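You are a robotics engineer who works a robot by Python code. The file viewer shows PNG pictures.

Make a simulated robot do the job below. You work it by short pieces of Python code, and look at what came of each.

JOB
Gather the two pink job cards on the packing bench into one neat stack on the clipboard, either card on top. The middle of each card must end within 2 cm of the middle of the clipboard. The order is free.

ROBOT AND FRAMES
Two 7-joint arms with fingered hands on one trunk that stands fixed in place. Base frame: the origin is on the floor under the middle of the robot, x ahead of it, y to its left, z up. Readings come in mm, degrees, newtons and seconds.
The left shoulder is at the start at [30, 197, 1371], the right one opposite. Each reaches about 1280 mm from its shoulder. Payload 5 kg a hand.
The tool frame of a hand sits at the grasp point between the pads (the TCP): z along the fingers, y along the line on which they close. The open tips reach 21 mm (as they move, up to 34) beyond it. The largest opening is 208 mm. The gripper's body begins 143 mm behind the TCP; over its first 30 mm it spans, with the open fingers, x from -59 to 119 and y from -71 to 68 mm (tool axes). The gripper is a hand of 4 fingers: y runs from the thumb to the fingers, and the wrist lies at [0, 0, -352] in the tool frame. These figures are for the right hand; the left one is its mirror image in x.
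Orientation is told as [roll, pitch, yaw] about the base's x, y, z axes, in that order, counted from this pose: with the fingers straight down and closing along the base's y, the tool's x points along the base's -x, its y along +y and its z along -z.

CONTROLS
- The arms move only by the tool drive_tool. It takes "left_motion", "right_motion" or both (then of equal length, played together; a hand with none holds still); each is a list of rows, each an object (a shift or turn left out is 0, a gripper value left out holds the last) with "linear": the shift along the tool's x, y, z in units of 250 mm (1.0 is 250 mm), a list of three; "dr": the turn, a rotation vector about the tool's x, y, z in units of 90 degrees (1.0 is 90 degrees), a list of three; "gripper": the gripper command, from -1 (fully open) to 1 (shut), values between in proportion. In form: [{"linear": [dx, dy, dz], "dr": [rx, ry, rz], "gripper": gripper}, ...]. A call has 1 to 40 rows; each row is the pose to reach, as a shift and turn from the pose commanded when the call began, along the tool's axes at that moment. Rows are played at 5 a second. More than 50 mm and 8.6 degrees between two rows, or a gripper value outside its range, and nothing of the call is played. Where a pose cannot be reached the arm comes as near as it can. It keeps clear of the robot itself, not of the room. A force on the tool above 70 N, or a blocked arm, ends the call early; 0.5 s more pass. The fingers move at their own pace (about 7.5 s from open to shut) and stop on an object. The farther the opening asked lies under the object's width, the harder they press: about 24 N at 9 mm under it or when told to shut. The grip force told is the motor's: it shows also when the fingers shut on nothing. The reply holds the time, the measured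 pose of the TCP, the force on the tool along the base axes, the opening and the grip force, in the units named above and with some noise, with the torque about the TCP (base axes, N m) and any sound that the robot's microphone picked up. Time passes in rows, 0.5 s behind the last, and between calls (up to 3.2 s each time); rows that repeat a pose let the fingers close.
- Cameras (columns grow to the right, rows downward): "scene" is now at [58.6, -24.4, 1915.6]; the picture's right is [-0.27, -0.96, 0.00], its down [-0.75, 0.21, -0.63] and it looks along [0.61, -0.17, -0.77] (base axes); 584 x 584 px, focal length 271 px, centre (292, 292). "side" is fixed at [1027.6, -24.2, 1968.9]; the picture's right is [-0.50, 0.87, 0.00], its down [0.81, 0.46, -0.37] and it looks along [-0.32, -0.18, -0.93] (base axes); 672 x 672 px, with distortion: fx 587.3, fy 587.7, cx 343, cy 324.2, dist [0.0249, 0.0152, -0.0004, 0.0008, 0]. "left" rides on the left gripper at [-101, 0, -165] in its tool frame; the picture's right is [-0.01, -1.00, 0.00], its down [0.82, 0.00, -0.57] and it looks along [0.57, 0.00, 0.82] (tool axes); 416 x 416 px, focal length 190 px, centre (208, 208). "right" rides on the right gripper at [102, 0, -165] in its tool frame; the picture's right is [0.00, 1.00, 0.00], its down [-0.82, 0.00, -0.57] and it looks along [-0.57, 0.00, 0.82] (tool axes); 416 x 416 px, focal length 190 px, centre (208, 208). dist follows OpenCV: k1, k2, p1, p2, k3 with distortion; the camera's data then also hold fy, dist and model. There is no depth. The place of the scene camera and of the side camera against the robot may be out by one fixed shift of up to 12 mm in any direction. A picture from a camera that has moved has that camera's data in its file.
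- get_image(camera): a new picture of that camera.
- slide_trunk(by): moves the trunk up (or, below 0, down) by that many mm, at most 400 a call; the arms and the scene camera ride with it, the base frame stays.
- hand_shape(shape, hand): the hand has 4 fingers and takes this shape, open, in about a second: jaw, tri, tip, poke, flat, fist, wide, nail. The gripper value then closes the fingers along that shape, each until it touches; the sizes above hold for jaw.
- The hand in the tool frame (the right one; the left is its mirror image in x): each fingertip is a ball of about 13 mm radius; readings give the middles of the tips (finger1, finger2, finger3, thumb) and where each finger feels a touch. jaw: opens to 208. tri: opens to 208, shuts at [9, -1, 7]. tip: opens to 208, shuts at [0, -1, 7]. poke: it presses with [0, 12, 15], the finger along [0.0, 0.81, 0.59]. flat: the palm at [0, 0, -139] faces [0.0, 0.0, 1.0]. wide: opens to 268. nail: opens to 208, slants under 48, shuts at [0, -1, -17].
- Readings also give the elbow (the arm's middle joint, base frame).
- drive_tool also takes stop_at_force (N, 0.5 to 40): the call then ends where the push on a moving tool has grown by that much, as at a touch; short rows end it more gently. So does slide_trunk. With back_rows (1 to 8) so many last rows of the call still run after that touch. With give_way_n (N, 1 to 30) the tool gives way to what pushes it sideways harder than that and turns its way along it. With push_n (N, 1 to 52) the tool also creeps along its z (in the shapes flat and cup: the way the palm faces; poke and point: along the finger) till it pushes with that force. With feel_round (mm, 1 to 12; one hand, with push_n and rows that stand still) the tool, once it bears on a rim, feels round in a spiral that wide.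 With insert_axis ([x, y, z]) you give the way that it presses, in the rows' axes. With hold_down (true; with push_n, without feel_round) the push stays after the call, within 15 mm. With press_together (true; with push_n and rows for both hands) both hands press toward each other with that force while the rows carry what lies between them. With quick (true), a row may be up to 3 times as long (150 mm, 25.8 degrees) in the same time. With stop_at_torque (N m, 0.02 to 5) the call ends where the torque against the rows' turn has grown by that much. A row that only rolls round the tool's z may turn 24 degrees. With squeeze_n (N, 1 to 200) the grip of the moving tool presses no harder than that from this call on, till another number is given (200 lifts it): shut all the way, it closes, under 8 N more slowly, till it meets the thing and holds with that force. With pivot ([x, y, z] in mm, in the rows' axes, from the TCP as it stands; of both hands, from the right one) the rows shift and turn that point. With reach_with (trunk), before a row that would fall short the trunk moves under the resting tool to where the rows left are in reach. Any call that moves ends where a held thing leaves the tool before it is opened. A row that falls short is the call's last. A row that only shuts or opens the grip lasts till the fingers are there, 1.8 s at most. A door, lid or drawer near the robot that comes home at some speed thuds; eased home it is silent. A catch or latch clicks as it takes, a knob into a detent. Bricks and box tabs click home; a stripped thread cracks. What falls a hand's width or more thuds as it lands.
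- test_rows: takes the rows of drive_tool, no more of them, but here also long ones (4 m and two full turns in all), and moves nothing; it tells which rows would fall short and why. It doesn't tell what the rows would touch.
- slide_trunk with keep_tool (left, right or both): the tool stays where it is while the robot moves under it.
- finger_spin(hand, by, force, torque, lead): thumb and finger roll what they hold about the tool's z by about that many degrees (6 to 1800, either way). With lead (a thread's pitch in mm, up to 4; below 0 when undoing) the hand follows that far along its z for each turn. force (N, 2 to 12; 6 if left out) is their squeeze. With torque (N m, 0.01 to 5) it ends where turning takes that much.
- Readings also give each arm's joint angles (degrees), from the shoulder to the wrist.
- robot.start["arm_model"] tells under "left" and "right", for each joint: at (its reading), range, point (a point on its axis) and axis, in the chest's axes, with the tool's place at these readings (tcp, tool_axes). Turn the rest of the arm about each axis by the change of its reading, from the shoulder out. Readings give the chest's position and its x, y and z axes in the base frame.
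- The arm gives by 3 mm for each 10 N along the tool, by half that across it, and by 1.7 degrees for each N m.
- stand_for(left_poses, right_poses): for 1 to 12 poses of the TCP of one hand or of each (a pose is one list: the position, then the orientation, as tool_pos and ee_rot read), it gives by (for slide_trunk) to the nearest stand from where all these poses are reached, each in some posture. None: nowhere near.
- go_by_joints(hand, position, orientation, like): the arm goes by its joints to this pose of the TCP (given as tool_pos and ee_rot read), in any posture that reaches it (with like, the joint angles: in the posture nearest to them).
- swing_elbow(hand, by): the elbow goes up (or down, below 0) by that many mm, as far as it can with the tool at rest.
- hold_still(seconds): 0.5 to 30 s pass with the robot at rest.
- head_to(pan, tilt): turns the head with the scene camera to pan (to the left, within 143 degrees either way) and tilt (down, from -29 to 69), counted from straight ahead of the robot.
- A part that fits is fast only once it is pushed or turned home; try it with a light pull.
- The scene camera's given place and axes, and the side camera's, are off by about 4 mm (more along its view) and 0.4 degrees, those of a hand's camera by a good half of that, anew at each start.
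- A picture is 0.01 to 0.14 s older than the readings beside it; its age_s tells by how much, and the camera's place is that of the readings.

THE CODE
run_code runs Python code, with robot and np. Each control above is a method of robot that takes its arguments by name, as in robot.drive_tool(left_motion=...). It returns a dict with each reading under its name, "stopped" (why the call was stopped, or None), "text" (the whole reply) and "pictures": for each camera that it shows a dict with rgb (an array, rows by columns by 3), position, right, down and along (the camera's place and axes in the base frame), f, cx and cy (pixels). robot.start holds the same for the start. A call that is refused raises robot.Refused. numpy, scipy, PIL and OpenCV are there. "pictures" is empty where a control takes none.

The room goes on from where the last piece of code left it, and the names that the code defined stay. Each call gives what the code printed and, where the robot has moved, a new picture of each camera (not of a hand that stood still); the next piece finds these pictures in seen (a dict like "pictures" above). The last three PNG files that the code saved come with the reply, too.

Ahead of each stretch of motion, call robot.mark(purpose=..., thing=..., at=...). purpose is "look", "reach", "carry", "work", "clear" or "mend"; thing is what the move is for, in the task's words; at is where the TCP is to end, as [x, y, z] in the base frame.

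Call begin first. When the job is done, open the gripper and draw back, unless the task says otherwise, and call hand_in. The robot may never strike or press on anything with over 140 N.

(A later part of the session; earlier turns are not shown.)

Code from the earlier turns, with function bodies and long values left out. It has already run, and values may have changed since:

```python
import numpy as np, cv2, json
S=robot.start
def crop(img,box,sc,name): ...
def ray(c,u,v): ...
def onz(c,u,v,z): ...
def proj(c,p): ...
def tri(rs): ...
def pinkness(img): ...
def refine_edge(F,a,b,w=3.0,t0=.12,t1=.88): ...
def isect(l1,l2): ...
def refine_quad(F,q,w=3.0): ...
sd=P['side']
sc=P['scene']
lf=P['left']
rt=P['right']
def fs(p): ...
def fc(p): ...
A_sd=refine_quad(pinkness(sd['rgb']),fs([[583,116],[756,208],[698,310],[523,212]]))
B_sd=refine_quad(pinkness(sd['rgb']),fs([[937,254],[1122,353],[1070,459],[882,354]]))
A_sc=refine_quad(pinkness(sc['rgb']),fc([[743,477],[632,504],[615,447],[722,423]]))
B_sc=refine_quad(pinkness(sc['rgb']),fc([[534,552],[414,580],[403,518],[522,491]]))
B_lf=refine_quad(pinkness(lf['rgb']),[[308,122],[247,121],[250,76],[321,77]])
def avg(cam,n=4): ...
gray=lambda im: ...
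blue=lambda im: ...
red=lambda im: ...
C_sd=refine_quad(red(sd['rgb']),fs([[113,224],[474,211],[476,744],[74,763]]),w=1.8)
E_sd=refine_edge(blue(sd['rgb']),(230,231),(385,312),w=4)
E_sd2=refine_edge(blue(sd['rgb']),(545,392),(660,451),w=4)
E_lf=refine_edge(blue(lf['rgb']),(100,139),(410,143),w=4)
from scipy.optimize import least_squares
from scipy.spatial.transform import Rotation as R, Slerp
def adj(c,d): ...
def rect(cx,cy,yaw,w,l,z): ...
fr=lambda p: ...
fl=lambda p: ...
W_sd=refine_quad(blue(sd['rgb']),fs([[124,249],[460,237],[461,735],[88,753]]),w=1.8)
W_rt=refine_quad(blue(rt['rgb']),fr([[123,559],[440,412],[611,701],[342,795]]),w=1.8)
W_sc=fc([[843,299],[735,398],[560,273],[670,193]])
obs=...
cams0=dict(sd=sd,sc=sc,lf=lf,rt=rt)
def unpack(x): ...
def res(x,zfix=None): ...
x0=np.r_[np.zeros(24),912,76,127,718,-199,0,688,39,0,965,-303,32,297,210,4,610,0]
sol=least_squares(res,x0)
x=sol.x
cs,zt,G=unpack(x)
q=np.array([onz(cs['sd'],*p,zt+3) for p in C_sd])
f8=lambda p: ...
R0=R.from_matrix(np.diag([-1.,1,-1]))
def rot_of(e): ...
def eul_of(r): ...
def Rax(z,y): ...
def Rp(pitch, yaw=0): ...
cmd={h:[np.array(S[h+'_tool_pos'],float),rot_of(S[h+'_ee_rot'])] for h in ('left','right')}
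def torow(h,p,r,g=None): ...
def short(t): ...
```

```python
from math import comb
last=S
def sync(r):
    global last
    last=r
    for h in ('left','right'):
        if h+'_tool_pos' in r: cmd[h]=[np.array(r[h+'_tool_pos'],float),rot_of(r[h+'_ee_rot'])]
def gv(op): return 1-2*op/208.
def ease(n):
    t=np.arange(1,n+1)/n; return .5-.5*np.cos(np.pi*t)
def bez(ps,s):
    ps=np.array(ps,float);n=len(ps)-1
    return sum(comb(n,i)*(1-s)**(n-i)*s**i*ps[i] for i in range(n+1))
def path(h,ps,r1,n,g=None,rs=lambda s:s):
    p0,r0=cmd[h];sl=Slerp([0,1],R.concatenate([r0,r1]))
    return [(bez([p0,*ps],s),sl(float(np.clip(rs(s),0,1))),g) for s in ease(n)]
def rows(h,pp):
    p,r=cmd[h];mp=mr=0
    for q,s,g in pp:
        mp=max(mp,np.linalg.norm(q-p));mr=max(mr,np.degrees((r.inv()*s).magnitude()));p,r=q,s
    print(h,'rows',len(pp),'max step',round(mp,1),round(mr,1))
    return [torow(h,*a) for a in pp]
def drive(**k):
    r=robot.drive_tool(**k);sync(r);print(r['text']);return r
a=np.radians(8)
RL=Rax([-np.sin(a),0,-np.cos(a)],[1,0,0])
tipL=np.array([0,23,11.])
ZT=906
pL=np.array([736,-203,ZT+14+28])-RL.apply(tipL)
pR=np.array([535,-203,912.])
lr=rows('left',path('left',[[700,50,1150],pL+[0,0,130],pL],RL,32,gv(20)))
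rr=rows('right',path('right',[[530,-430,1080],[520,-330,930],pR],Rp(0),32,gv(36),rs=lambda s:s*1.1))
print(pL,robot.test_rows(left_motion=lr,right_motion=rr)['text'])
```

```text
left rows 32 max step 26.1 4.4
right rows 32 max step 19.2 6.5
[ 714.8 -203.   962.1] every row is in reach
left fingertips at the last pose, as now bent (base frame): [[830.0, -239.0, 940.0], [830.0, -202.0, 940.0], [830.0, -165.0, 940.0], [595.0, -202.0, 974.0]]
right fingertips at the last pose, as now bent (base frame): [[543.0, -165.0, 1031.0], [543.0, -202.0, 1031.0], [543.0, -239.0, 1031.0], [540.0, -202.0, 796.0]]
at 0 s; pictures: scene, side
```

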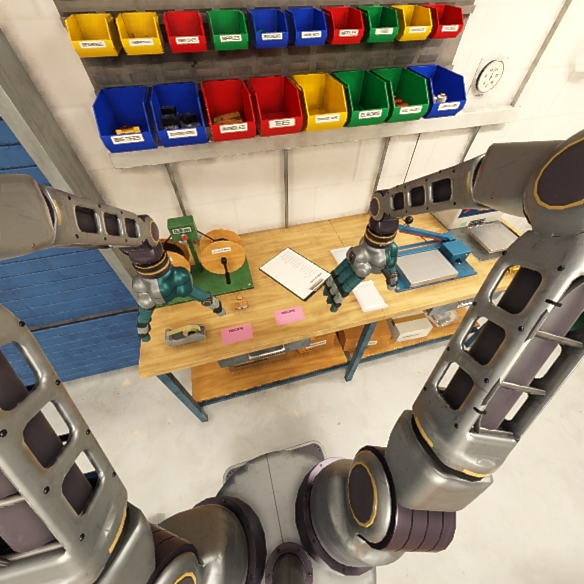

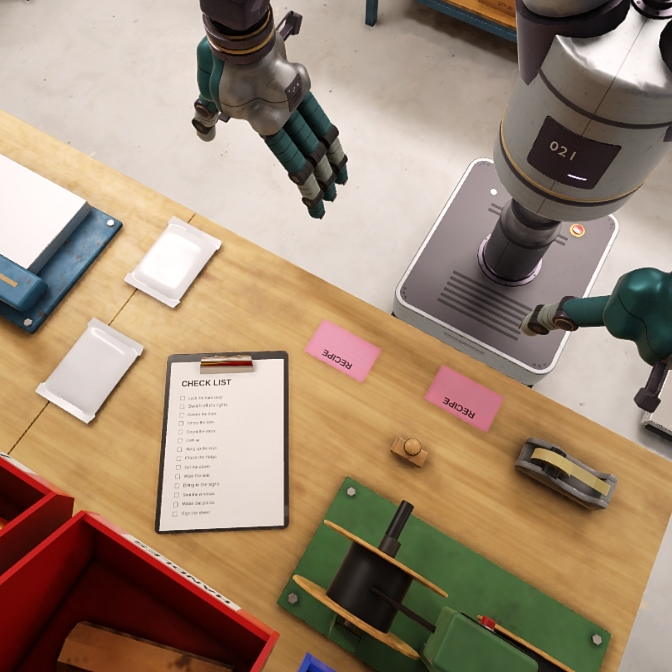

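```python
robot.mark(purpose="reach",thing="first pink job card",at=pL.tolist())
r=drive(left_motion=lr,right_motion=rr)
```

```text
time_s: 8.9
left_tool_pos: [715.3, -201.7, 963.4]
left_ee_rot: [-7.6, 0.0, -89.7]
left_ft_force: [0.6, -0.2, 0.1]
left_ft_torque: [0.01, -0.01, 0.01]
left_opening: 20.7
left_grasp_force: 0.1
left_shape: jaw
left_fingertips: [[-37.3, 23.5, 7.3], [-0.6, 22.4, 7.7], [36.8, 23.3, 7.7], [-0.3, -25.7, 5.8]]
left_joint angles: [-26.2, 72.9, -0.5, 62.9, -15.9, 61.0, 37.3]
left_elbow: [450.9, 38.3, 1534.3]
right_tool_pos: [533.2, -200.9, 916.4]
right_ee_rot: [90.3, -0.1, -90.1]
right_ft_force: [0.5, 0.9, 0.6]
right_ft_torque: [-0.01, 0.04, -0.05]
right_opening: 35.4
right_grasp_force: 0.2
right_shape: jaw
right_fingertips: [[36.8, 31.3, 7.6], [0.5, 31.7, 8.1], [-36.8, 31.3, 8.2], [-0.7, -33.4, 6.2]]
right_joint angles: [117.9, 113.8, 29.7, 128.6, -87.1, -42.5, -76.8]
right_elbow: [-148.6, -478.7, 1028.2]
left joints allow a turn about the tool's z of: [230.0, -160.0]
right joints allow a turn about the tool's z of: [250.0, -100.0]
trunk travel left (down, up): [-224.0, 266.0]
chest position: [3.8, -1.1, 1370.0]
chest axes: [[1.0, 0.0, -0.0027], [0.0, 1.0, 0.0018], [0.0027, -0.0018, 1.0]]
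head pan, tilt: [-15.4, 50.5]
at 9 s; pictures: scene, right, left, side
```

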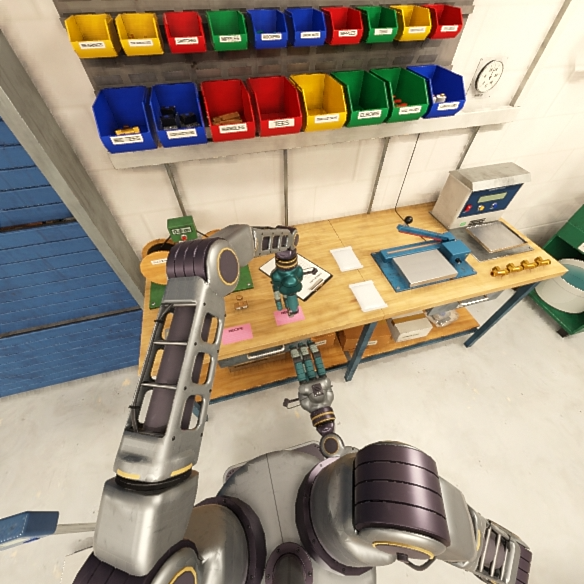

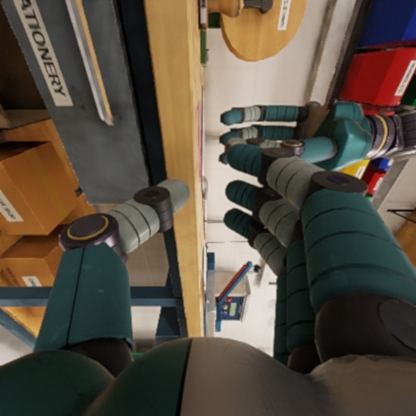

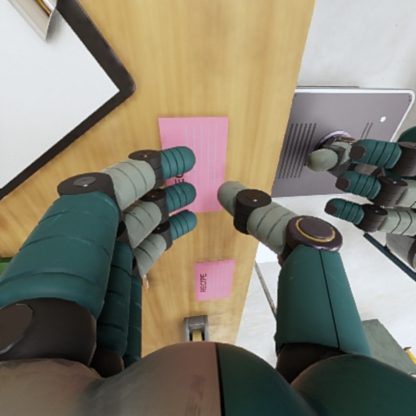

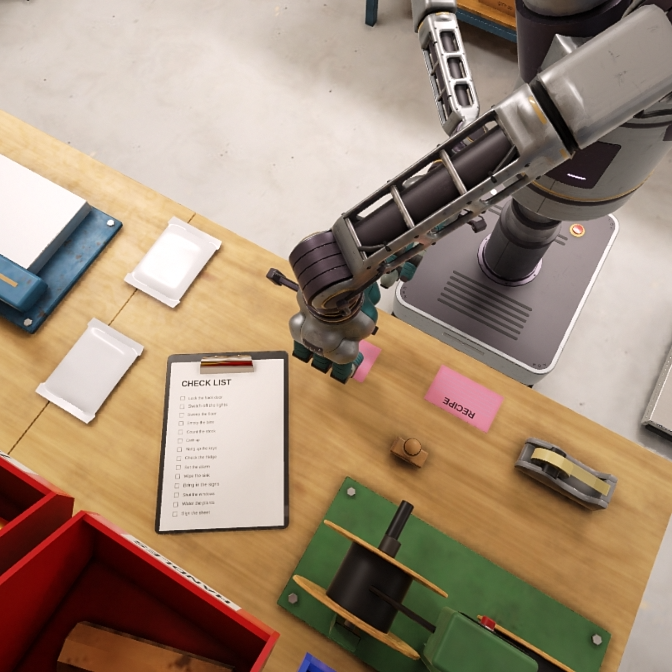

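```python
V1={k:dict(v) for k,v in seen.items()}
l1=adj(V1['left'],np.zeros(6));r1=V1['right']
F=pinkness(l1['rgb'])
e_top=refine_edge(F,(159,118),(229,117));e_near=refine_edge(F,(229,117),(226,178));e_far=refine_edge(F,(159,118),(162,148));e_bot=refine_edge(F,(195,212),(222,211))
cA=[isect(e_top,e_near),isect(e_bot,e_near),isect(e_top,e_far)]
E1=refine_edge(blue(l1['rgb']),(314,2),(297,84));E2=refine_edge(blue(l1['rgb']),(252,275),(238,338))
for z in (900,903,906,910):
    print(z,[onz(l1,*p,z) for p in cA],[onz(l1,*E[0],z) for E in (E1,E2)])
print(r1['position'],r1['right'].round(4).tolist())
crop(r1['rgb'],(120,0,320,340),4,'a.png');crop(l1['rgb'],(130,80,416,320),4,'b.png')
def onx(c,u,v,x):
    o,d=ray(c,u,v); return o+d*(x-o[0])/d[0]
def tips(h,r=None):
    r=r or last
    return np.array(r[h+'_tool_pos'])+rot_of(r[h+'_ee_rot']).apply(np.array(r[h+'_fingertips']))
print(tips('left'),tips('right'))
```

```text
900 [array([ 683.7, -265.9,  900. ]), array([ 684.6, -136.3,  900. ]), array([ 761.6, -266.3,  900. ])] [array([ 612.3, -329.6,  900. ]), array([616.3, 154.4, 900. ])]
903 [array([ 684.4, -266.4,  903. ]), array([ 685.3, -138.5,  903. ]), array([ 761.3, -266.8,  903. ])] [array([ 614. , -329.3,  903. ]), array([617.9, 148.4, 903. ])]
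906 [array([ 685.1, -266.9,  906. ]), array([ 686. , -140.7,  906. ]), array([ 761. , -267.3,  906. ])] [array([ 615.7, -328.9,  906. ]), array([619.5, 142.3, 906. ])]
910 [array([ 686.1, -267.5,  910. ]), array([ 686.9, -143.6,  910. ]), array([ 760.5, -267.9,  910. ])] [array([ 617.9, -328.5,  910. ]), array([621.7, 134.3, 910. ])]
[ 366.8 -102.4  915.8] [-0.0038, -0.001, 1.0]
[[ 737.8 -238.9  953.1]
 [ 736.5 -202.2  952.8]
 [ 737.2 -164.8  952.7]
 [ 689.1 -202.1  961. ]] [[ 540.7 -164.1  947.7]
 [ 541.1 -200.4  948.1]
 [ 541.2 -237.7  947.8]
 [ 539.6 -201.7  883. ]]
at 9 s; pictures: a.png, b.png
```

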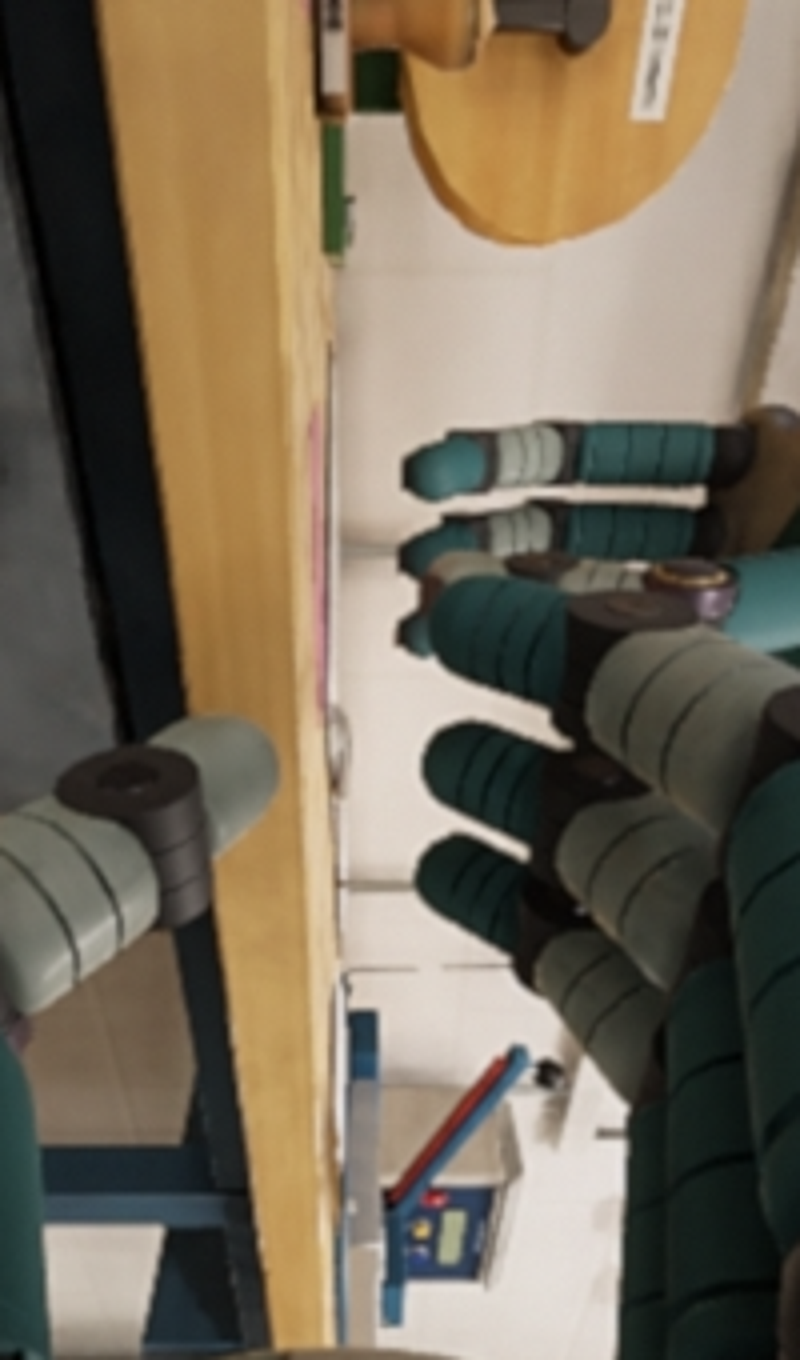

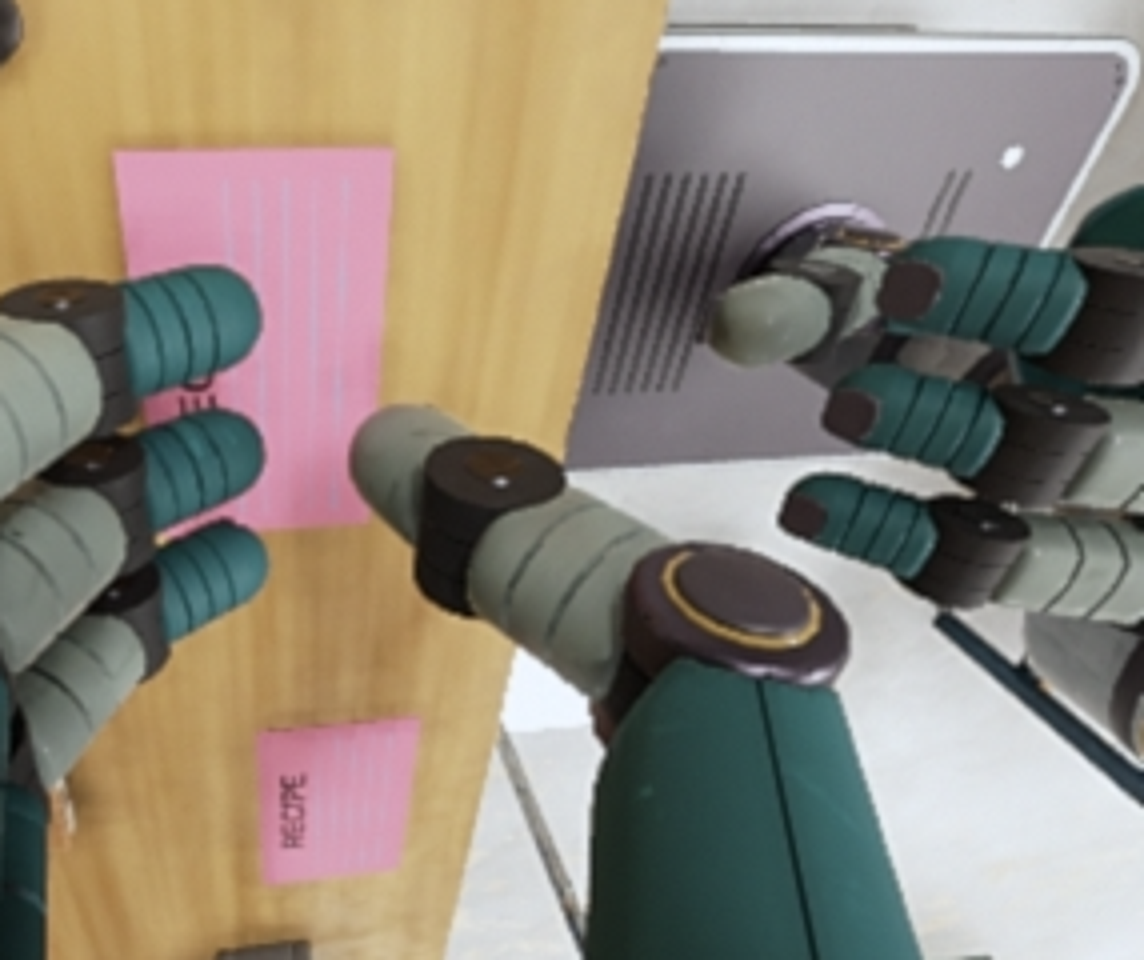

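```python
def tooln(h,c,u,v,xt,r=None):
    r=r or last
    Rm=rot_of(r[h+'_ee_rot']);o,d=ray(c,u,v);o=Rm.inv().apply(o-np.array(r[h+'_tool_pos']));d=Rm.inv().apply(d)
    return o+d*(xt-o[0])/d[0]
print('thumb tip',tooln('right',r1,176,192,0))
print('thumb dist joint',tooln('right',r1,152,194.5,15),tooln('right',r1,134,196,15),tooln('right',r1,170,194,15))
print('thumb mid joint',tooln('right',r1,87,227,19),tooln('right',r1,59,236,17),tooln('right',r1,117,224,17))
print('finger dist',tooln('right',r1,279,151,52),'mid',tooln('right',r1,336,180,54))
for p in ((192,20),(192.5,100),(198,250),(200.5,330)): print(onx(r1,*p,613))
```

```text
thumb tip [  0.  -33.2   4.4]
thumb dist joint [ 15.  -48.2 -25.9] [ 15.  -62.9 -28.4] [ 15.  -32.8 -25.2]
thumb mid joint [ 19.  -77.7 -73.5] [ 17.  -92.6 -79.7] [ 17.  -61.1 -68.1]
finger dist [ 52.   53.6 -24.6] mid [ 54.   66.5 -77.4]
[613.  -59.2 901.8]
[ 613.  -124.6  899.2]
[ 613.  -369.1  897.8]
[ 613.  -698.7  894.7]
at 9 s; pictures: none, as the robot has not moved
```

```python
p0=cmd['left'][0].copy();q0=cmd['right'][0].copy()
dz=np.r_[np.arange(4,33,4),np.arange(33.5,48,1.5)]
lp=[(np.array([p0[0]+8*min(1,d/28),-202.5,p0[2]-d]),RL,None) for d in dz]
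rp=[(q0+(np.array([533,-203,903.])-q0)*min(1,d/28),Rp(0),None) for d in dz]
robot.mark(purpose="reach",thing="first pink job card",at=[723,-202.5,923])
r=drive(left_motion=rows('left',lp),right_motion=rows('right',rp),stop_at_force=3)
print(tips('left'),tips('right'))
```

```text
left rows 18 max step 4.2 0.5
right rows 18 max step 1.9 0.3
time_s: 11.9
left_tool_pos: [723.9, -201.7, 928.2]
left_ee_rot: [-8.1, 0.4, -90.3]
left_ft_force: [0.0, 1.2, 1.9]
left_ft_torque: [0.05, -0.02, -0.01]
left_opening: 19.6
left_grasp_force: 0.0
left_shape: jaw
left_fingertips: [[-37.3, 23.5, 7.3], [-0.1, 22.4, 9.4], [38.2, 21.9, 8.4], [-0.3, -25.7, 5.8]]
left_touch: [-, -, [32.0, 19.5, 24.0], -]
left_joint angles: [-25.2, 77.1, -0.5, 58.5, -16.1, 61.5, 35.9]
left_elbow: [462.9, 27.1, 1499.1]
right_tool_pos: [534.7, -204.0, 902.4]
right_ee_rot: [89.6, 0.1, -89.9]
right_ft_force: [0.2, 0.0, -0.5]
right_ft_torque: [0.0, -0.01, 0.03]
right_opening: 35.4
right_grasp_force: 0.1
right_shape: jaw
right_fingertips: [[36.8, 31.3, 7.6], [0.5, 31.7, 8.1], [-36.8, 31.3, 8.2], [-0.7, -33.4, 6.2]]
right_joint angles: [105.5, 107.7, 26.4, 127.1, -83.0, -56.3, -73.5]
right_elbow: [-70.2, -538.1, 1051.0]
left joints allow a turn about the tool's z of: [220.0, -160.0]
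right joints allow a turn about the tool's z of: [240.0, -100.0]
trunk travel left (down, up): [-224.0, 266.0]
chest position: [4.2, -1.4, 1369.7]
chest axes: [[1.0, 0.0, -0.003], [0.0, 1.0, 0.0021], [0.003, -0.0021, 1.0]]
head pan, tilt: [-15.4, 50.5]
stopped in row 13 (left hand): the force on the tool changed by as much as was asked; the commanded pose now lies on the row's line, as far along as the tool got
[[ 745.9 -239.   917.4]
 [ 744.8 -201.8  915.7]
 [ 744.6 -163.5  917.1]
 [ 697.6 -201.8  926.1]] [[ 542.5 -167.2  933.7]
 [ 543.  -203.5  934. ]
 [ 543.2 -240.8  933.6]
 [ 540.7 -204.6  869. ]]
at 12 s; pictures: scene, right, left, side
```

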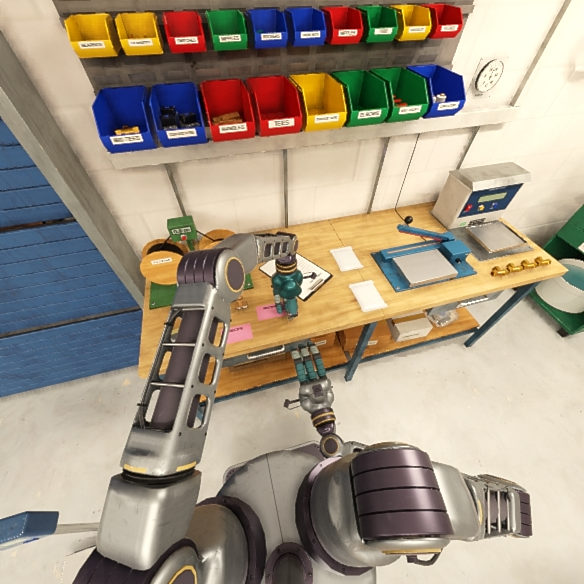

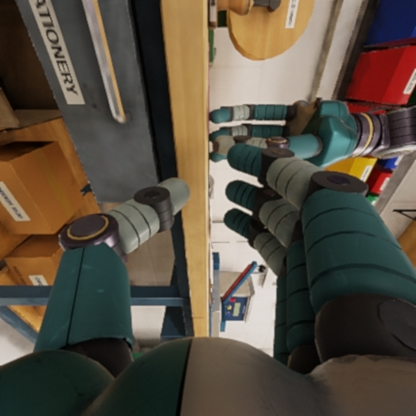

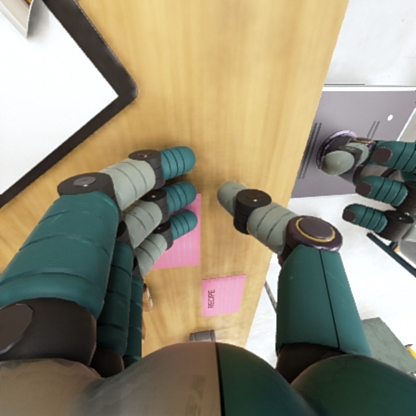

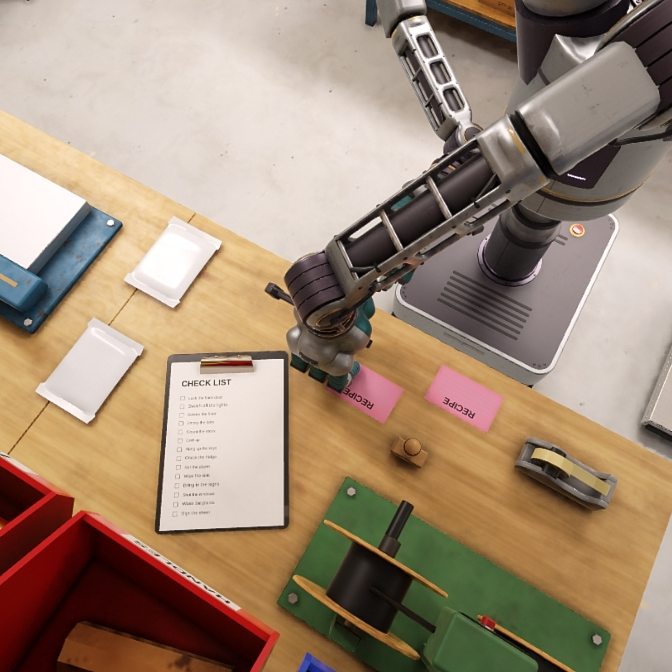

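```python
V2={k:dict(v) for k,v in seen.items()}
crop(V2['left']['rgb'],(110,120,290,330),5,'a.png');crop(V2['side']['rgb'],(270,310,520,480),5,'b.png');crop(V2['scene']['rgb'],(210,270,340,360),8,'c.png')
sol=least_squares(res,x0,kwargs=dict(zfix=902));x=sol.x;cs,zt,G=unpack(x);print(x[24:])
CAL=dict(side=x[0:6].copy(),scene=x[6:12].copy(),left=x[12:18].copy())
s2=adj(V2['side'],CAL['side'])
print([onz(s2,*p,902) for p in ((405,389),(386,423))])
print([onz(V2['left'],*p,902) for p in ((201.5,193),(200,265))])
```

```text
[ 902.1   77.1  128.7  719.2 -203.5   -0.1  688.8   38.1   -0.2  972.9
 -303.3   31.9  300.   212.8    1.4  609.7    4.5]
[array([727.5, -64.6, 902. ]), array([801.4, -65.2, 902. ])]
[array([ 726.8, -193.2,  902. ]), array([731.9, -64.6, 902. ])]
at 12 s; pictures: a.png, b.png, c.png
```

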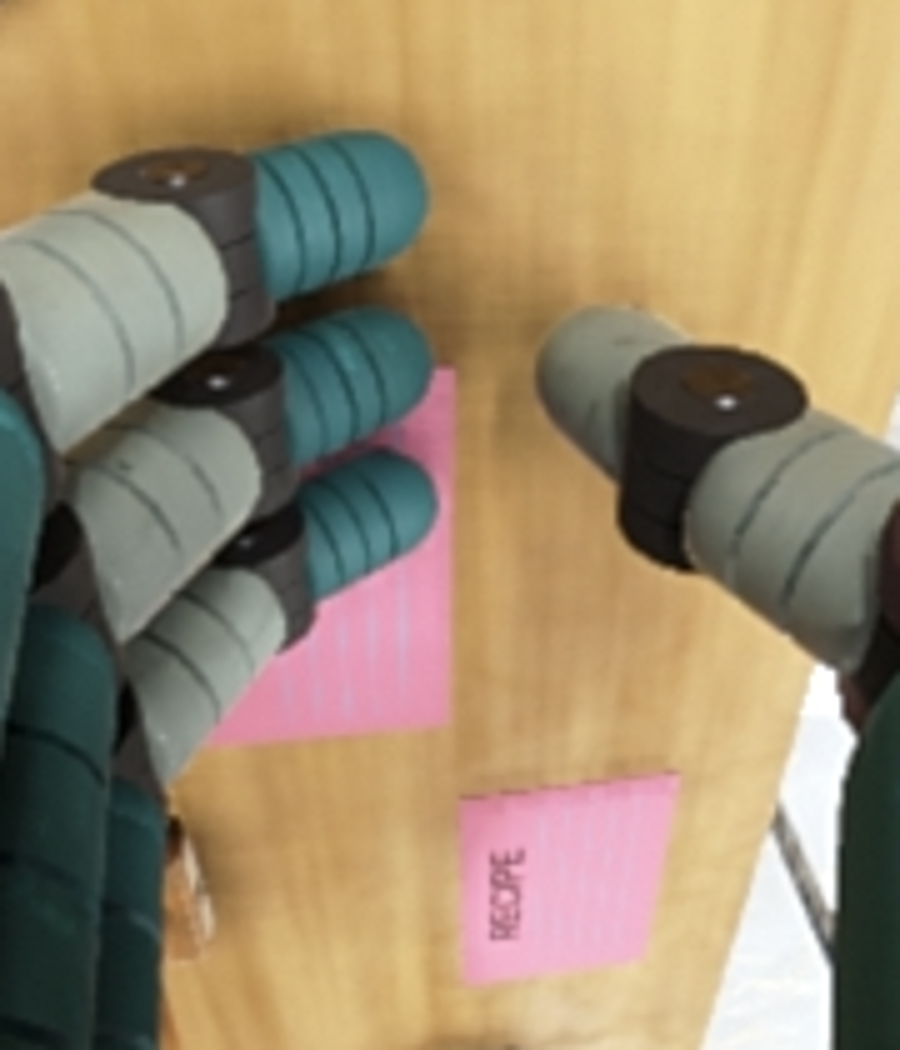

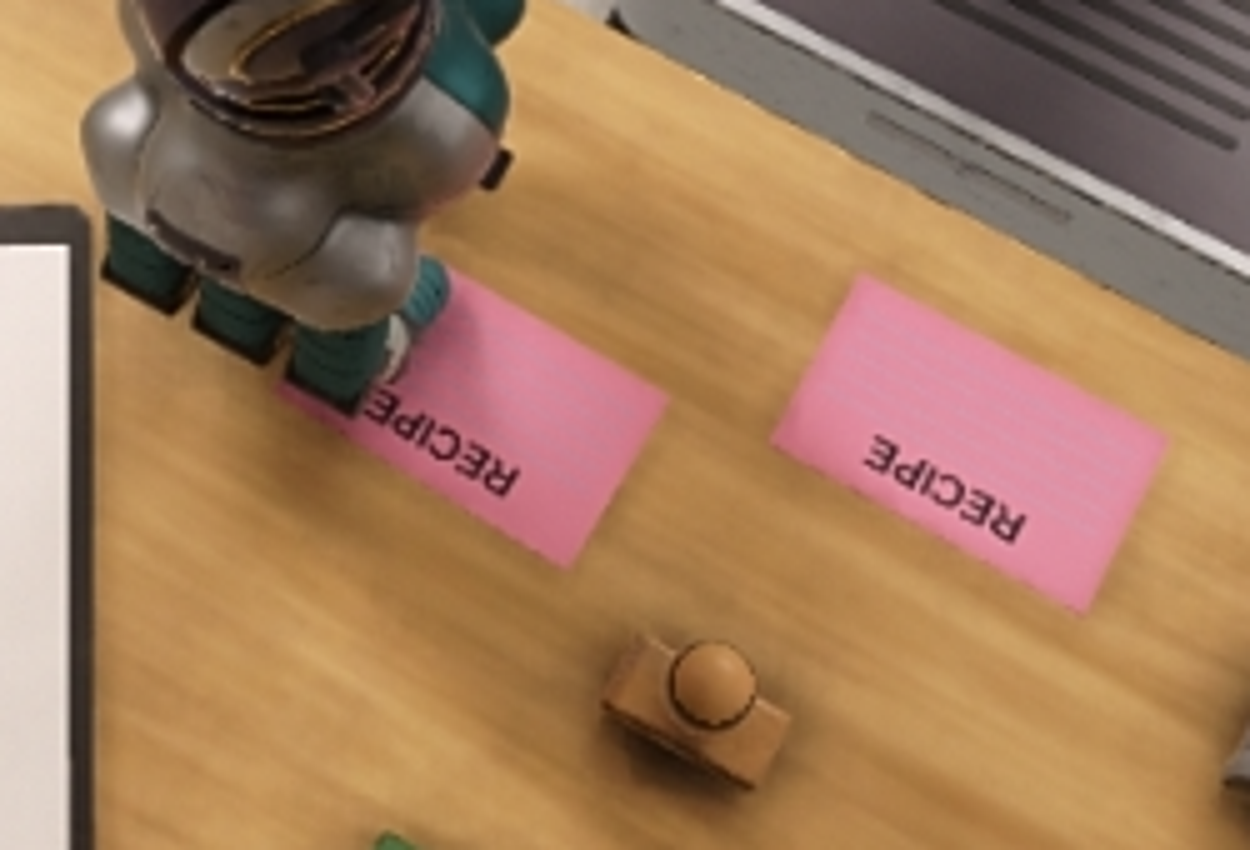

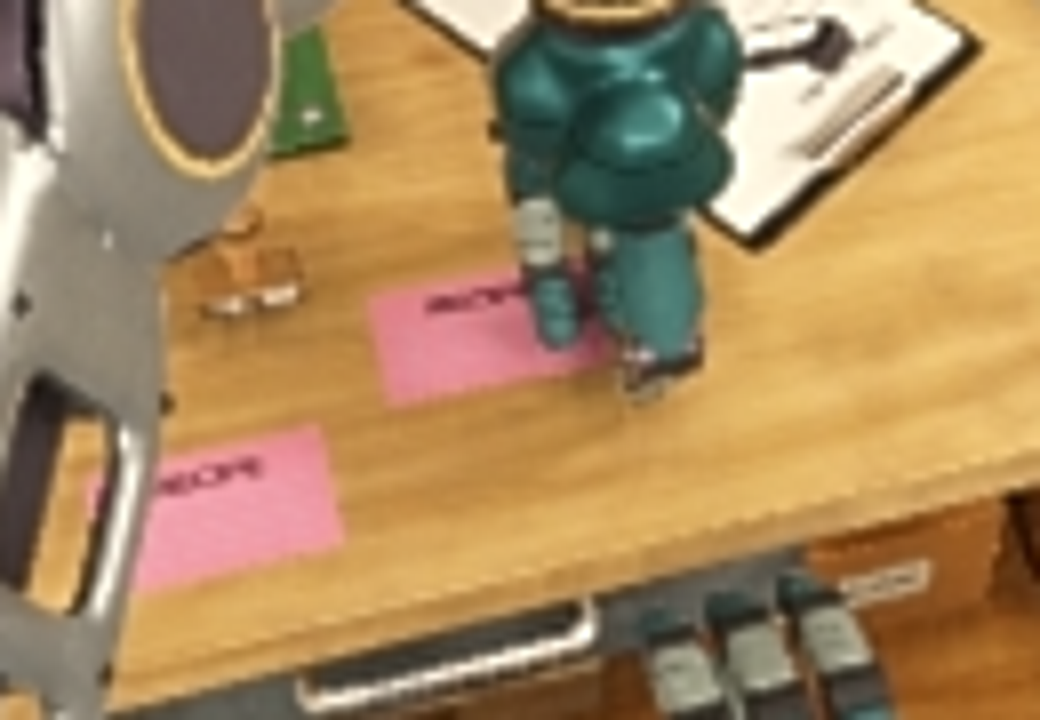

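```python
p0=cmd['left'][0].copy()
tgt=np.array([767.5,-129.5,931.])
robot.mark(purpose="mend",thing="first pink job card",at=tgt.tolist())
r=drive(left_motion=rows('left',path('left',[p0+[0,0,28],tgt+[0,0,24],tgt],RL,9)))
print(tips('left'))
```

```text
left rows 9 max step 21.7 0.1
time_s: 14.0
left_tool_pos: [765.5, -129.7, 929.6]
left_ee_rot: [-8.2, -0.5, -90.0]
left_ft_force: [0.2, -0.3, 0.3]
left_ft_torque: [-0.05, 0.06, 0.05]
left_opening: 20.2
left_grasp_force: 0.1
left_shape: jaw
left_fingertips: [[-37.3, 23.5, 7.3], [-0.1, 22.4, 9.4], [36.6, 22.5, 8.9], [-0.3, -25.7, 5.8]]
left_joint angles: [-19.7, 76.0, -1.1, 56.7, -16.2, 62.8, 30.2]
left_elbow: [480.4, 75.7, 1497.6]
right_tool_pos: [534.7, -203.8, 902.5]
right_ee_rot: [89.6, 0.1, -89.9]
right_ft_force: [-0.3, 0.9, -0.8]
right_ft_torque: [0.02, 0.0, -0.01]
right_opening: 35.4
right_grasp_force: 0.0
right_shape: jaw
right_fingertips: [[36.8, 31.3, 7.6], [0.5, 31.7, 8.1], [-36.8, 31.3, 8.2], [-0.7, -33.4, 6.2]]
right_joint angles: [105.5, 107.7, 26.4, 127.1, -83.0, -56.3, -73.4]
right_elbow: [-70.3, -539.8, 1051.1]
left joints allow a turn about the tool's z of: [220.0, -160.0]
trunk travel left (down, up): [-224.0, 266.0]
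chest position: [4.0, -0.8, 1369.2]
chest axes: [[1.0, 0.0001, -0.0032], [-0.0001, 1.0, 0.0018], [0.0032, -0.0018, 1.0]]
head pan, tilt: [-15.4, 50.5]
[[ 787.7 -167.1  919.3]
 [ 786.3 -129.9  917.1]
 [ 786.5  -93.2  917.3]
 [ 739.2 -130.   927.5]]
at 14 s; pictures: scene, left, side
```

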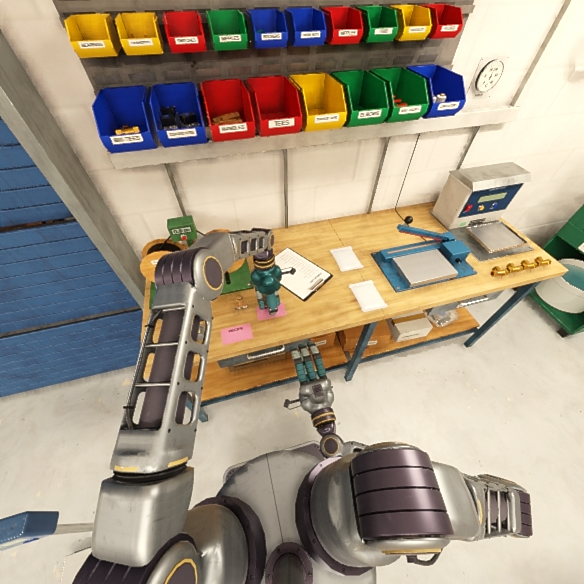

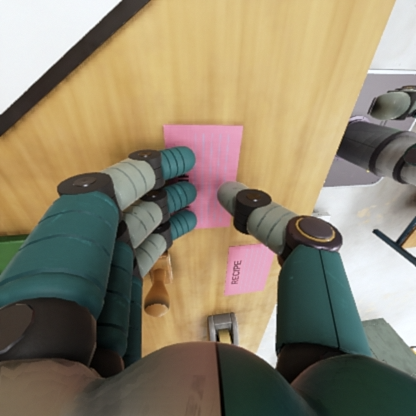

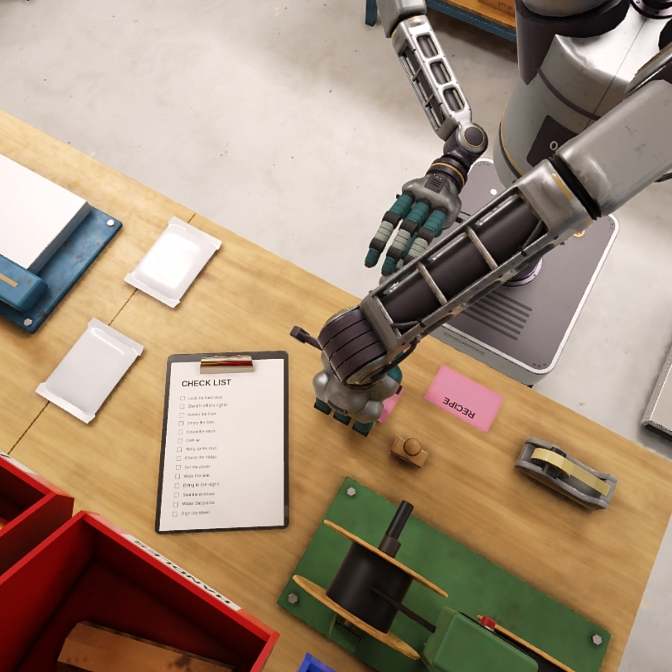

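```python
l=seen['left'];F=pinkness(l['rgb'])
e_top=refine_edge(F,(163,124.5),(243,126));e_near=refine_edge(F,(243,126),(236,180));e_far=refine_edge(F,(163,124.5),(164.5,149))
E1=refine_edge(blue(l['rgb']),(395,2),(370,68));E2=refine_edge(blue(l['rgb']),(278,285),(258,340))
print([onz(l,*p,902.5) for p in (isect(e_top,e_near),isect(e_top,e_far),e_near[0]+e_near[1]*np.sign(e_near[1][1])*25)],[onz(l,*E[0],901) for E in (E1,E2)])
p0=cmd['left'][0].copy();cmd['left'][1]=RL
tgt=p0+[-132,-74,0]
pp=[(p0,RL,None)]*3+path('left',[tgt],RL,16)
robot.mark(purpose="work",thing="first pink job card",at=tgt.tolist())
r=drive(left_motion=rows('left',pp),push_n=5)
print(tips('left'))
```

```text
[array([ 726.9, -192.9,  902.5]), array([ 803.9, -195.4,  902.5]), array([ 728.7, -137.6,  902.5])] [array([ 612.4, -258.7,  901. ]), array([618.8, 211.8, 901. ])]
left rows 19 max step 14.8 0
time_s: 18.1
left_tool_pos: [634.2, -204.5, 925.5]
left_ee_rot: [-7.9, -0.2, -89.9]
left_ft_force: [0.5, 1.3, 2.5]
left_ft_torque: [0.09, -0.06, -0.05]
left_opening: 20.4
left_grasp_force: 0.1
left_shape: jaw
left_fingertips: [[-37.3, 23.5, 7.3], [-0.6, 23.4, 7.5], [37.1, 23.4, 8.0], [-0.3, -25.7, 5.8]]
left_touch: [-, -, [40.4, 19.9, 23.4], -]
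left_joint angles: [-28.9, 69.3, -1.8, 78.7, -15.5, 49.5, 41.4]
left_elbow: [437.2, 30.5, 1567.4]
right_tool_pos: [534.7, -203.9, 902.4]
right_ee_rot: [89.6, 0.1, -89.9]
right_ft_force: [-0.3, -0.1, -0.1]
right_ft_torque: [0.0, 0.0, -0.02]
right_opening: 35.4
right_grasp_force: 0.1
right_shape: jaw
right_fingertips: [[36.8, 31.3, 7.6], [0.5, 31.7, 8.1], [-36.8, 31.3, 8.2], [-0.7, -33.4, 6.2]]
right_joint angles: [105.4, 107.7, 26.4, 127.0, -83.0, -56.3, -73.5]
right_elbow: [-69.3, -540.8, 1051.2]
left joints allow a turn about the tool's z of: [240.0, -170.0]
trunk travel left (down, up): [-224.0, 266.0]
chest position: [3.1, -3.1, 1369.9]
chest axes: [[1.0, 0.0, -0.0028], [0.0, 1.0, 0.002], [0.0028, -0.002, 1.0]]
head pan, tilt: [-15.4, 50.5]
[[ 656.5 -241.8  915.2]
 [ 656.3 -205.1  914.9]
 [ 656.2 -167.4  914.2]
 [ 607.9 -204.9  923.3]]
at 18 s; pictures: scene, left, side
```

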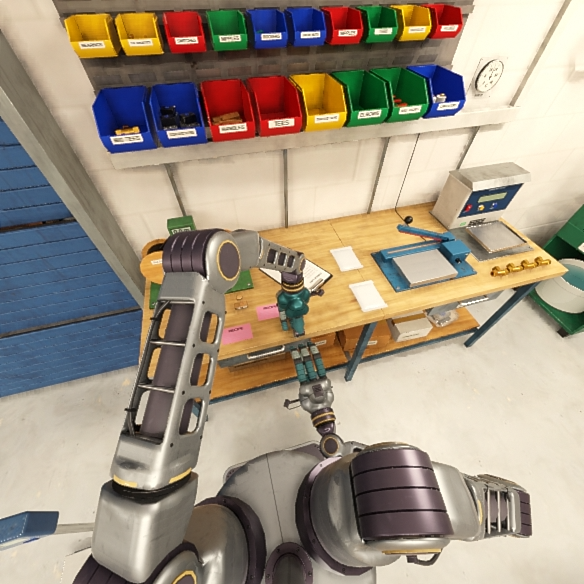

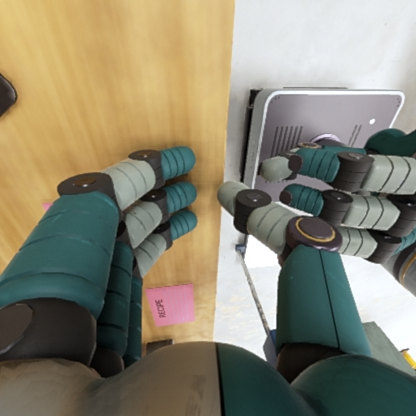

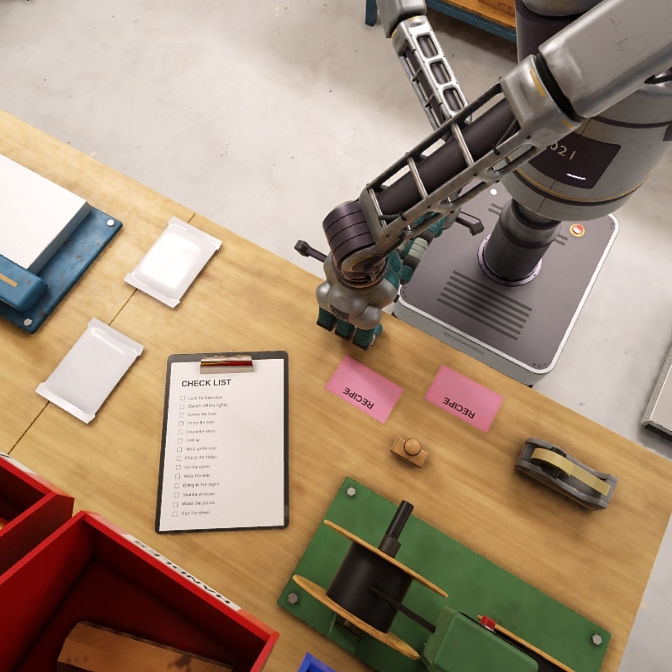

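```python
crop(rt['rgb'],(0,120,416,400),3,'a.png');crop(lf['rgb'],(0,120,416,400),3,'b.png')
print('thumb tip',tooln('right',rt,90,195,0,S),'dist',tooln('right',rt,72,197,15,S),'mid',tooln('right',rt,56,236,19,S))
print('finger tip',tooln('right',rt,335,160,37,S),'dist',tooln('right',rt,358,157,52,S),'mid',tooln('right',rt,390,191,54,S))
s3=adj(seen['side'],CAL['side'])
q=refine_quad(pinkness(s3['rgb']),[[347,356],[405,389],[385,423],[325,388]])
qa=np.array([onz(s3,*p,900) for p in q]);print(qa,qa.mean(0))
print('nail z',np.array(last['left_tool_pos'])+rot_of(last['left_ee_rot']).apply([40.4,19.9,23.4]))
```

```text
thumb tip [   0.  -125.6    6. ] dist [  15.  -121.6  -22.5] mid [ 19.  -98.2 -76.8]
finger tip [ 37.  118.8   6. ] dist [ 52.  111.9 -27.5] mid [ 54.   91.8 -82.2]
[[ 722.7 -194.2  900. ]
 [ 727.6  -65.4  900. ]
 [ 805.1  -67.8  900. ]
 [ 800.4 -196.7  900. ]] [ 763.9 -131.   900. ]
nail z [ 650.6 -164.2  899.4]
at 18 s; pictures: a.png, b.png
```

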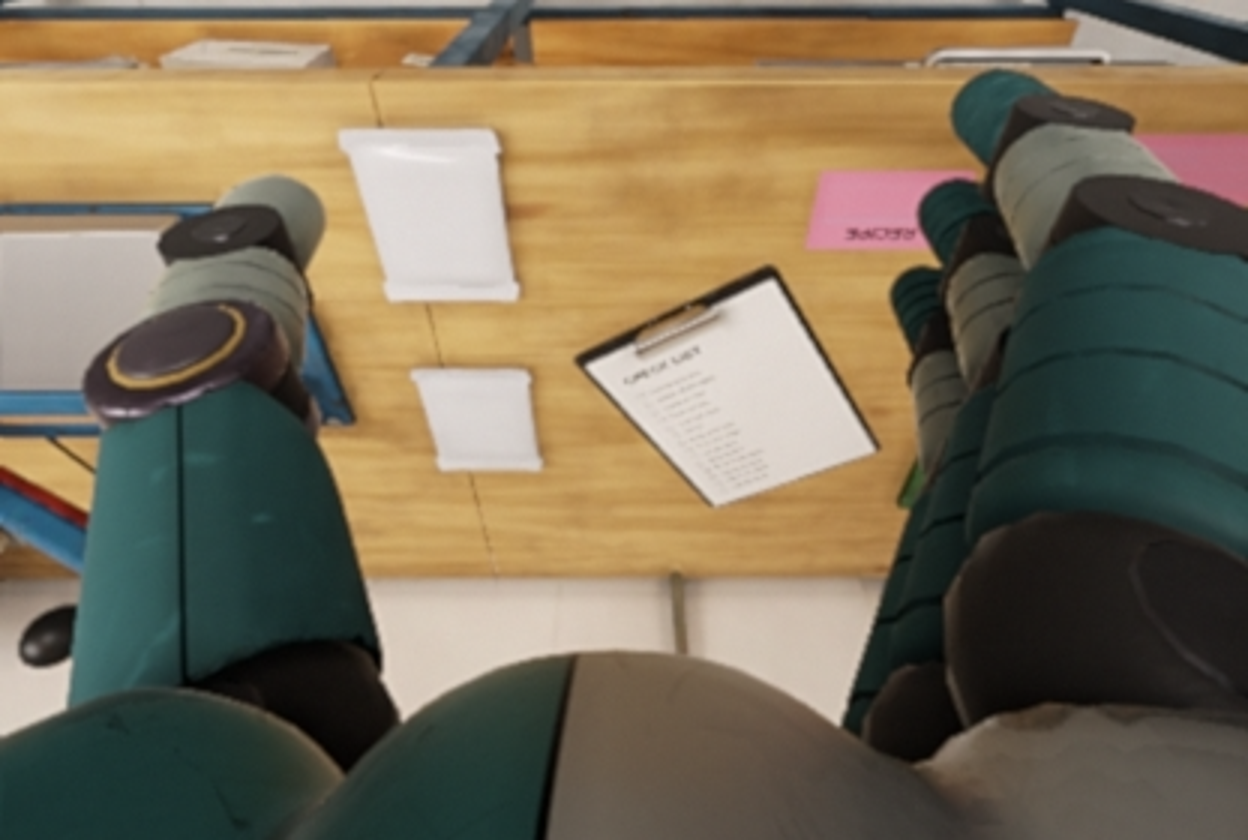

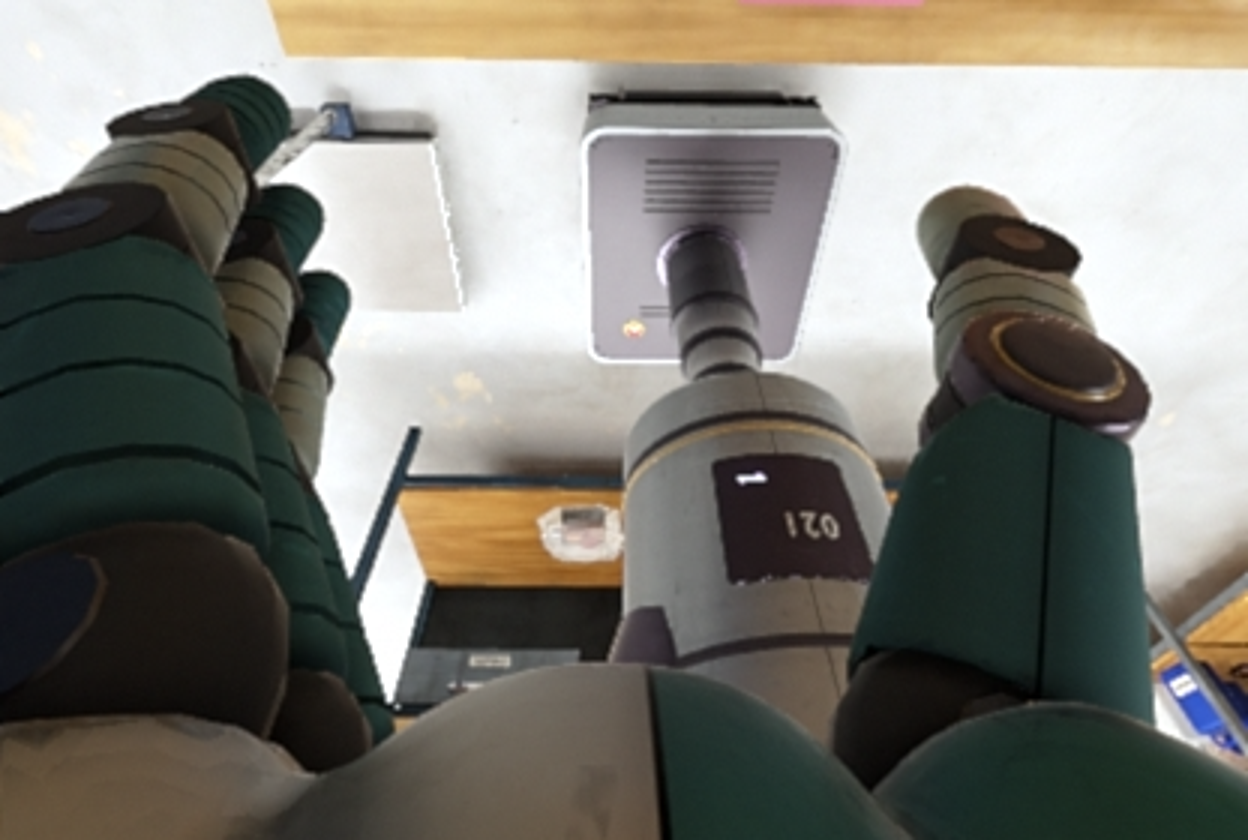

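```python
ZT=900.
a=np.radians(20)
RP=Rax([np.sin(a),0,-np.cos(a)],[1,0,0])
tipO=np.array([0,117,8.])
RPa=R.from_euler('z',-2,degrees=True)*RP
tgt=np.array([782,-131.5,ZT+13+10])-RPa.apply(tipO)
p0=cmd['left'][0].copy();N=34
lp=path('left',[p0+[15,10,55],tgt+[-10,0,85],tgt],RPa,N,-1)
q1=np.array([535,-390,901.])
rp=path('right',[q1],Rp(0),20);rp+= [rp[-1]]*(N-20)
for i in range(0,N,3):
    w=min(208,20+27*.2*(i+1));p,rr_,g=lp[i]
    print(i,round(w),p+rr_.apply([0,w/2+13,8]),p+rr_.apply([0,-w/2-15,6]),rp[i][0])
lr=rows('left',lp);rr=rows('right',rp)
t=robot.test_rows(left_motion=lr,right_motion=rr);print(t['text'])
if t['text'].startswith('every'):
    robot.mark(purpose="mend",thing="first pink job card",at=tgt.tolist())
    r=drive(left_motion=lr,right_motion=rr);print(tips('left'))
```

```text
0 25 [ 658.7 -204.4  914.4] [ 606.  -204.5  923.7] [ 534.7 -205.   902.4]
3 42 [ 668.3 -203.3  918.8] [ 599.4 -203.3  929.2] [ 534.7 -221.7  902.3]
6 58 [ 679.6 -200.   928.6] [ 594.3 -199.8  938.2] [ 534.8 -254.7  902. ]
9 74 [ 692.2 -193.1  941. ] [ 590.4 -192.5  947.2] [ 534.8 -296.9  901.7]
12 90 [ 705.5 -182.1  952.2] [ 587.3 -181.   952.1] [ 534.9 -339.2  901.4]
15 106 [ 718.7 -168.3  959. ] [ 584.6 -166.3  949.8] [ 535.  -372.2  901.1]
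18 123 [ 731.4 -154.1  959.2] [ 582.2 -151.2  938.6] [ 535.  -388.9  901. ]
21 139 [ 743.1 -142.4  952.9] [ 579.8 -138.4  919.4] [ 535. -390.  901.]
24 155 [ 753.8 -134.9  942.2] [ 576.9 -129.9  895.4] [ 535. -390.  901.]
27 171 [ 763.4 -131.7  931. ] [ 573.3 -125.6  871.6] [ 535. -390.  901.]
30 187 [ 772.  -131.2  923.3] [ 568.4 -124.2  853.4] [ 535. -390.  901.]
33 204 [ 779.9 -131.4  922.2] [ 561.8 -123.8  844.9] [ 535. -390.  901.]
left rows 34 max step 6.5 1.3
right rows 34 max step 14.6 0.0
every row is in reach
left fingertips at the last pose, as now bent (base frame): [[692.0, -166.0, 889.0], [693.0, -129.0, 889.0], [694.0, -92.0, 889.0], [646.0, -127.0, 875.0]]
right fingertips at the last pose, as now bent (base frame): [[542.0, -354.0, 931.0], [542.0, -391.0, 931.0], [542.0, -428.0, 931.0], [540.0, -391.0, 867.0]]
time_s: 20.8
left_tool_pos: [659.5, -220.6, 960.0]
left_ee_rot: [2.0, -5.8, -75.8]
left_ft_force: [6.1, 1.4, 5.1]
left_ft_torque: [0.02, 0.31, -0.06]
left_opening: 201.1
left_grasp_force: 0.0
left_shape: jaw
left_fingertips: [[-36.7, 112.4, 9.5], [-0.4, 113.2, 9.1], [36.6, 113.8, 8.9], [0.3, -122.1, 2.1]]
left_touch: [-, -, -, [-9.2, -135.6, 15.4]]
left_joint angles: [-34.7, 63.0, -7.7, 88.6, -13.8, 34.1, 56.4]
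left_elbow: [401.2, 22.8, 1624.1]
right_tool_pos: [520.1, -269.0, 903.9]
right_ee_rot: [90.9, -3.5, -82.6]
right_ft_force: [-6.4, -1.6, -4.7]
right_ft_torque: [0.05, -0.17, -0.1]
right_opening: 32.9
right_grasp_force: 0.1
right_shape: jaw
right_fingertips: [[36.8, 25.2, 9.8], [-0.1, 25.2, 6.5], [-36.8, 31.3, 8.2], [-0.7, -33.4, 6.2]]
right_touch: [-, [0.8, 37.2, 11.8], -, -]
right_joint angles: [102.0, 93.8, 26.4, 124.8, -90.3, -55.4, -57.9]
right_elbow: [-51.2, -610.0, 1143.3]
left joints allow a turn about the tool's z of: [260.0, -170.0]
right joints allow a turn about the tool's z of: [230.0, -110.0]
trunk travel left (down, up): [-223.0, 267.0]
chest position: [2.4, -3.3, 1370.0]
chest axes: [[1.0, 0.0002, -0.0026], [-0.0002, 1.0, 0.0026], [0.0026, -0.0026, 1.0]]
head pan, tilt: [-15.5, 50.5]
stops so far: 1, the hardest at 74 N
stopped in row 12 (left hand): the force on the tool passed its limit at 74 N (the readings are from after the stop) (hand on the other arm); the commanded pose is now the measured one
[[ 777.8 -228.9  958.2]
 [ 769.7 -193.7  954.9]
 [ 761.2 -157.8  951.4]
 [ 541.4 -250.8  953.6]]
at 21 s; hardest force stop 74 N; pictures: scene, right, left, side
```

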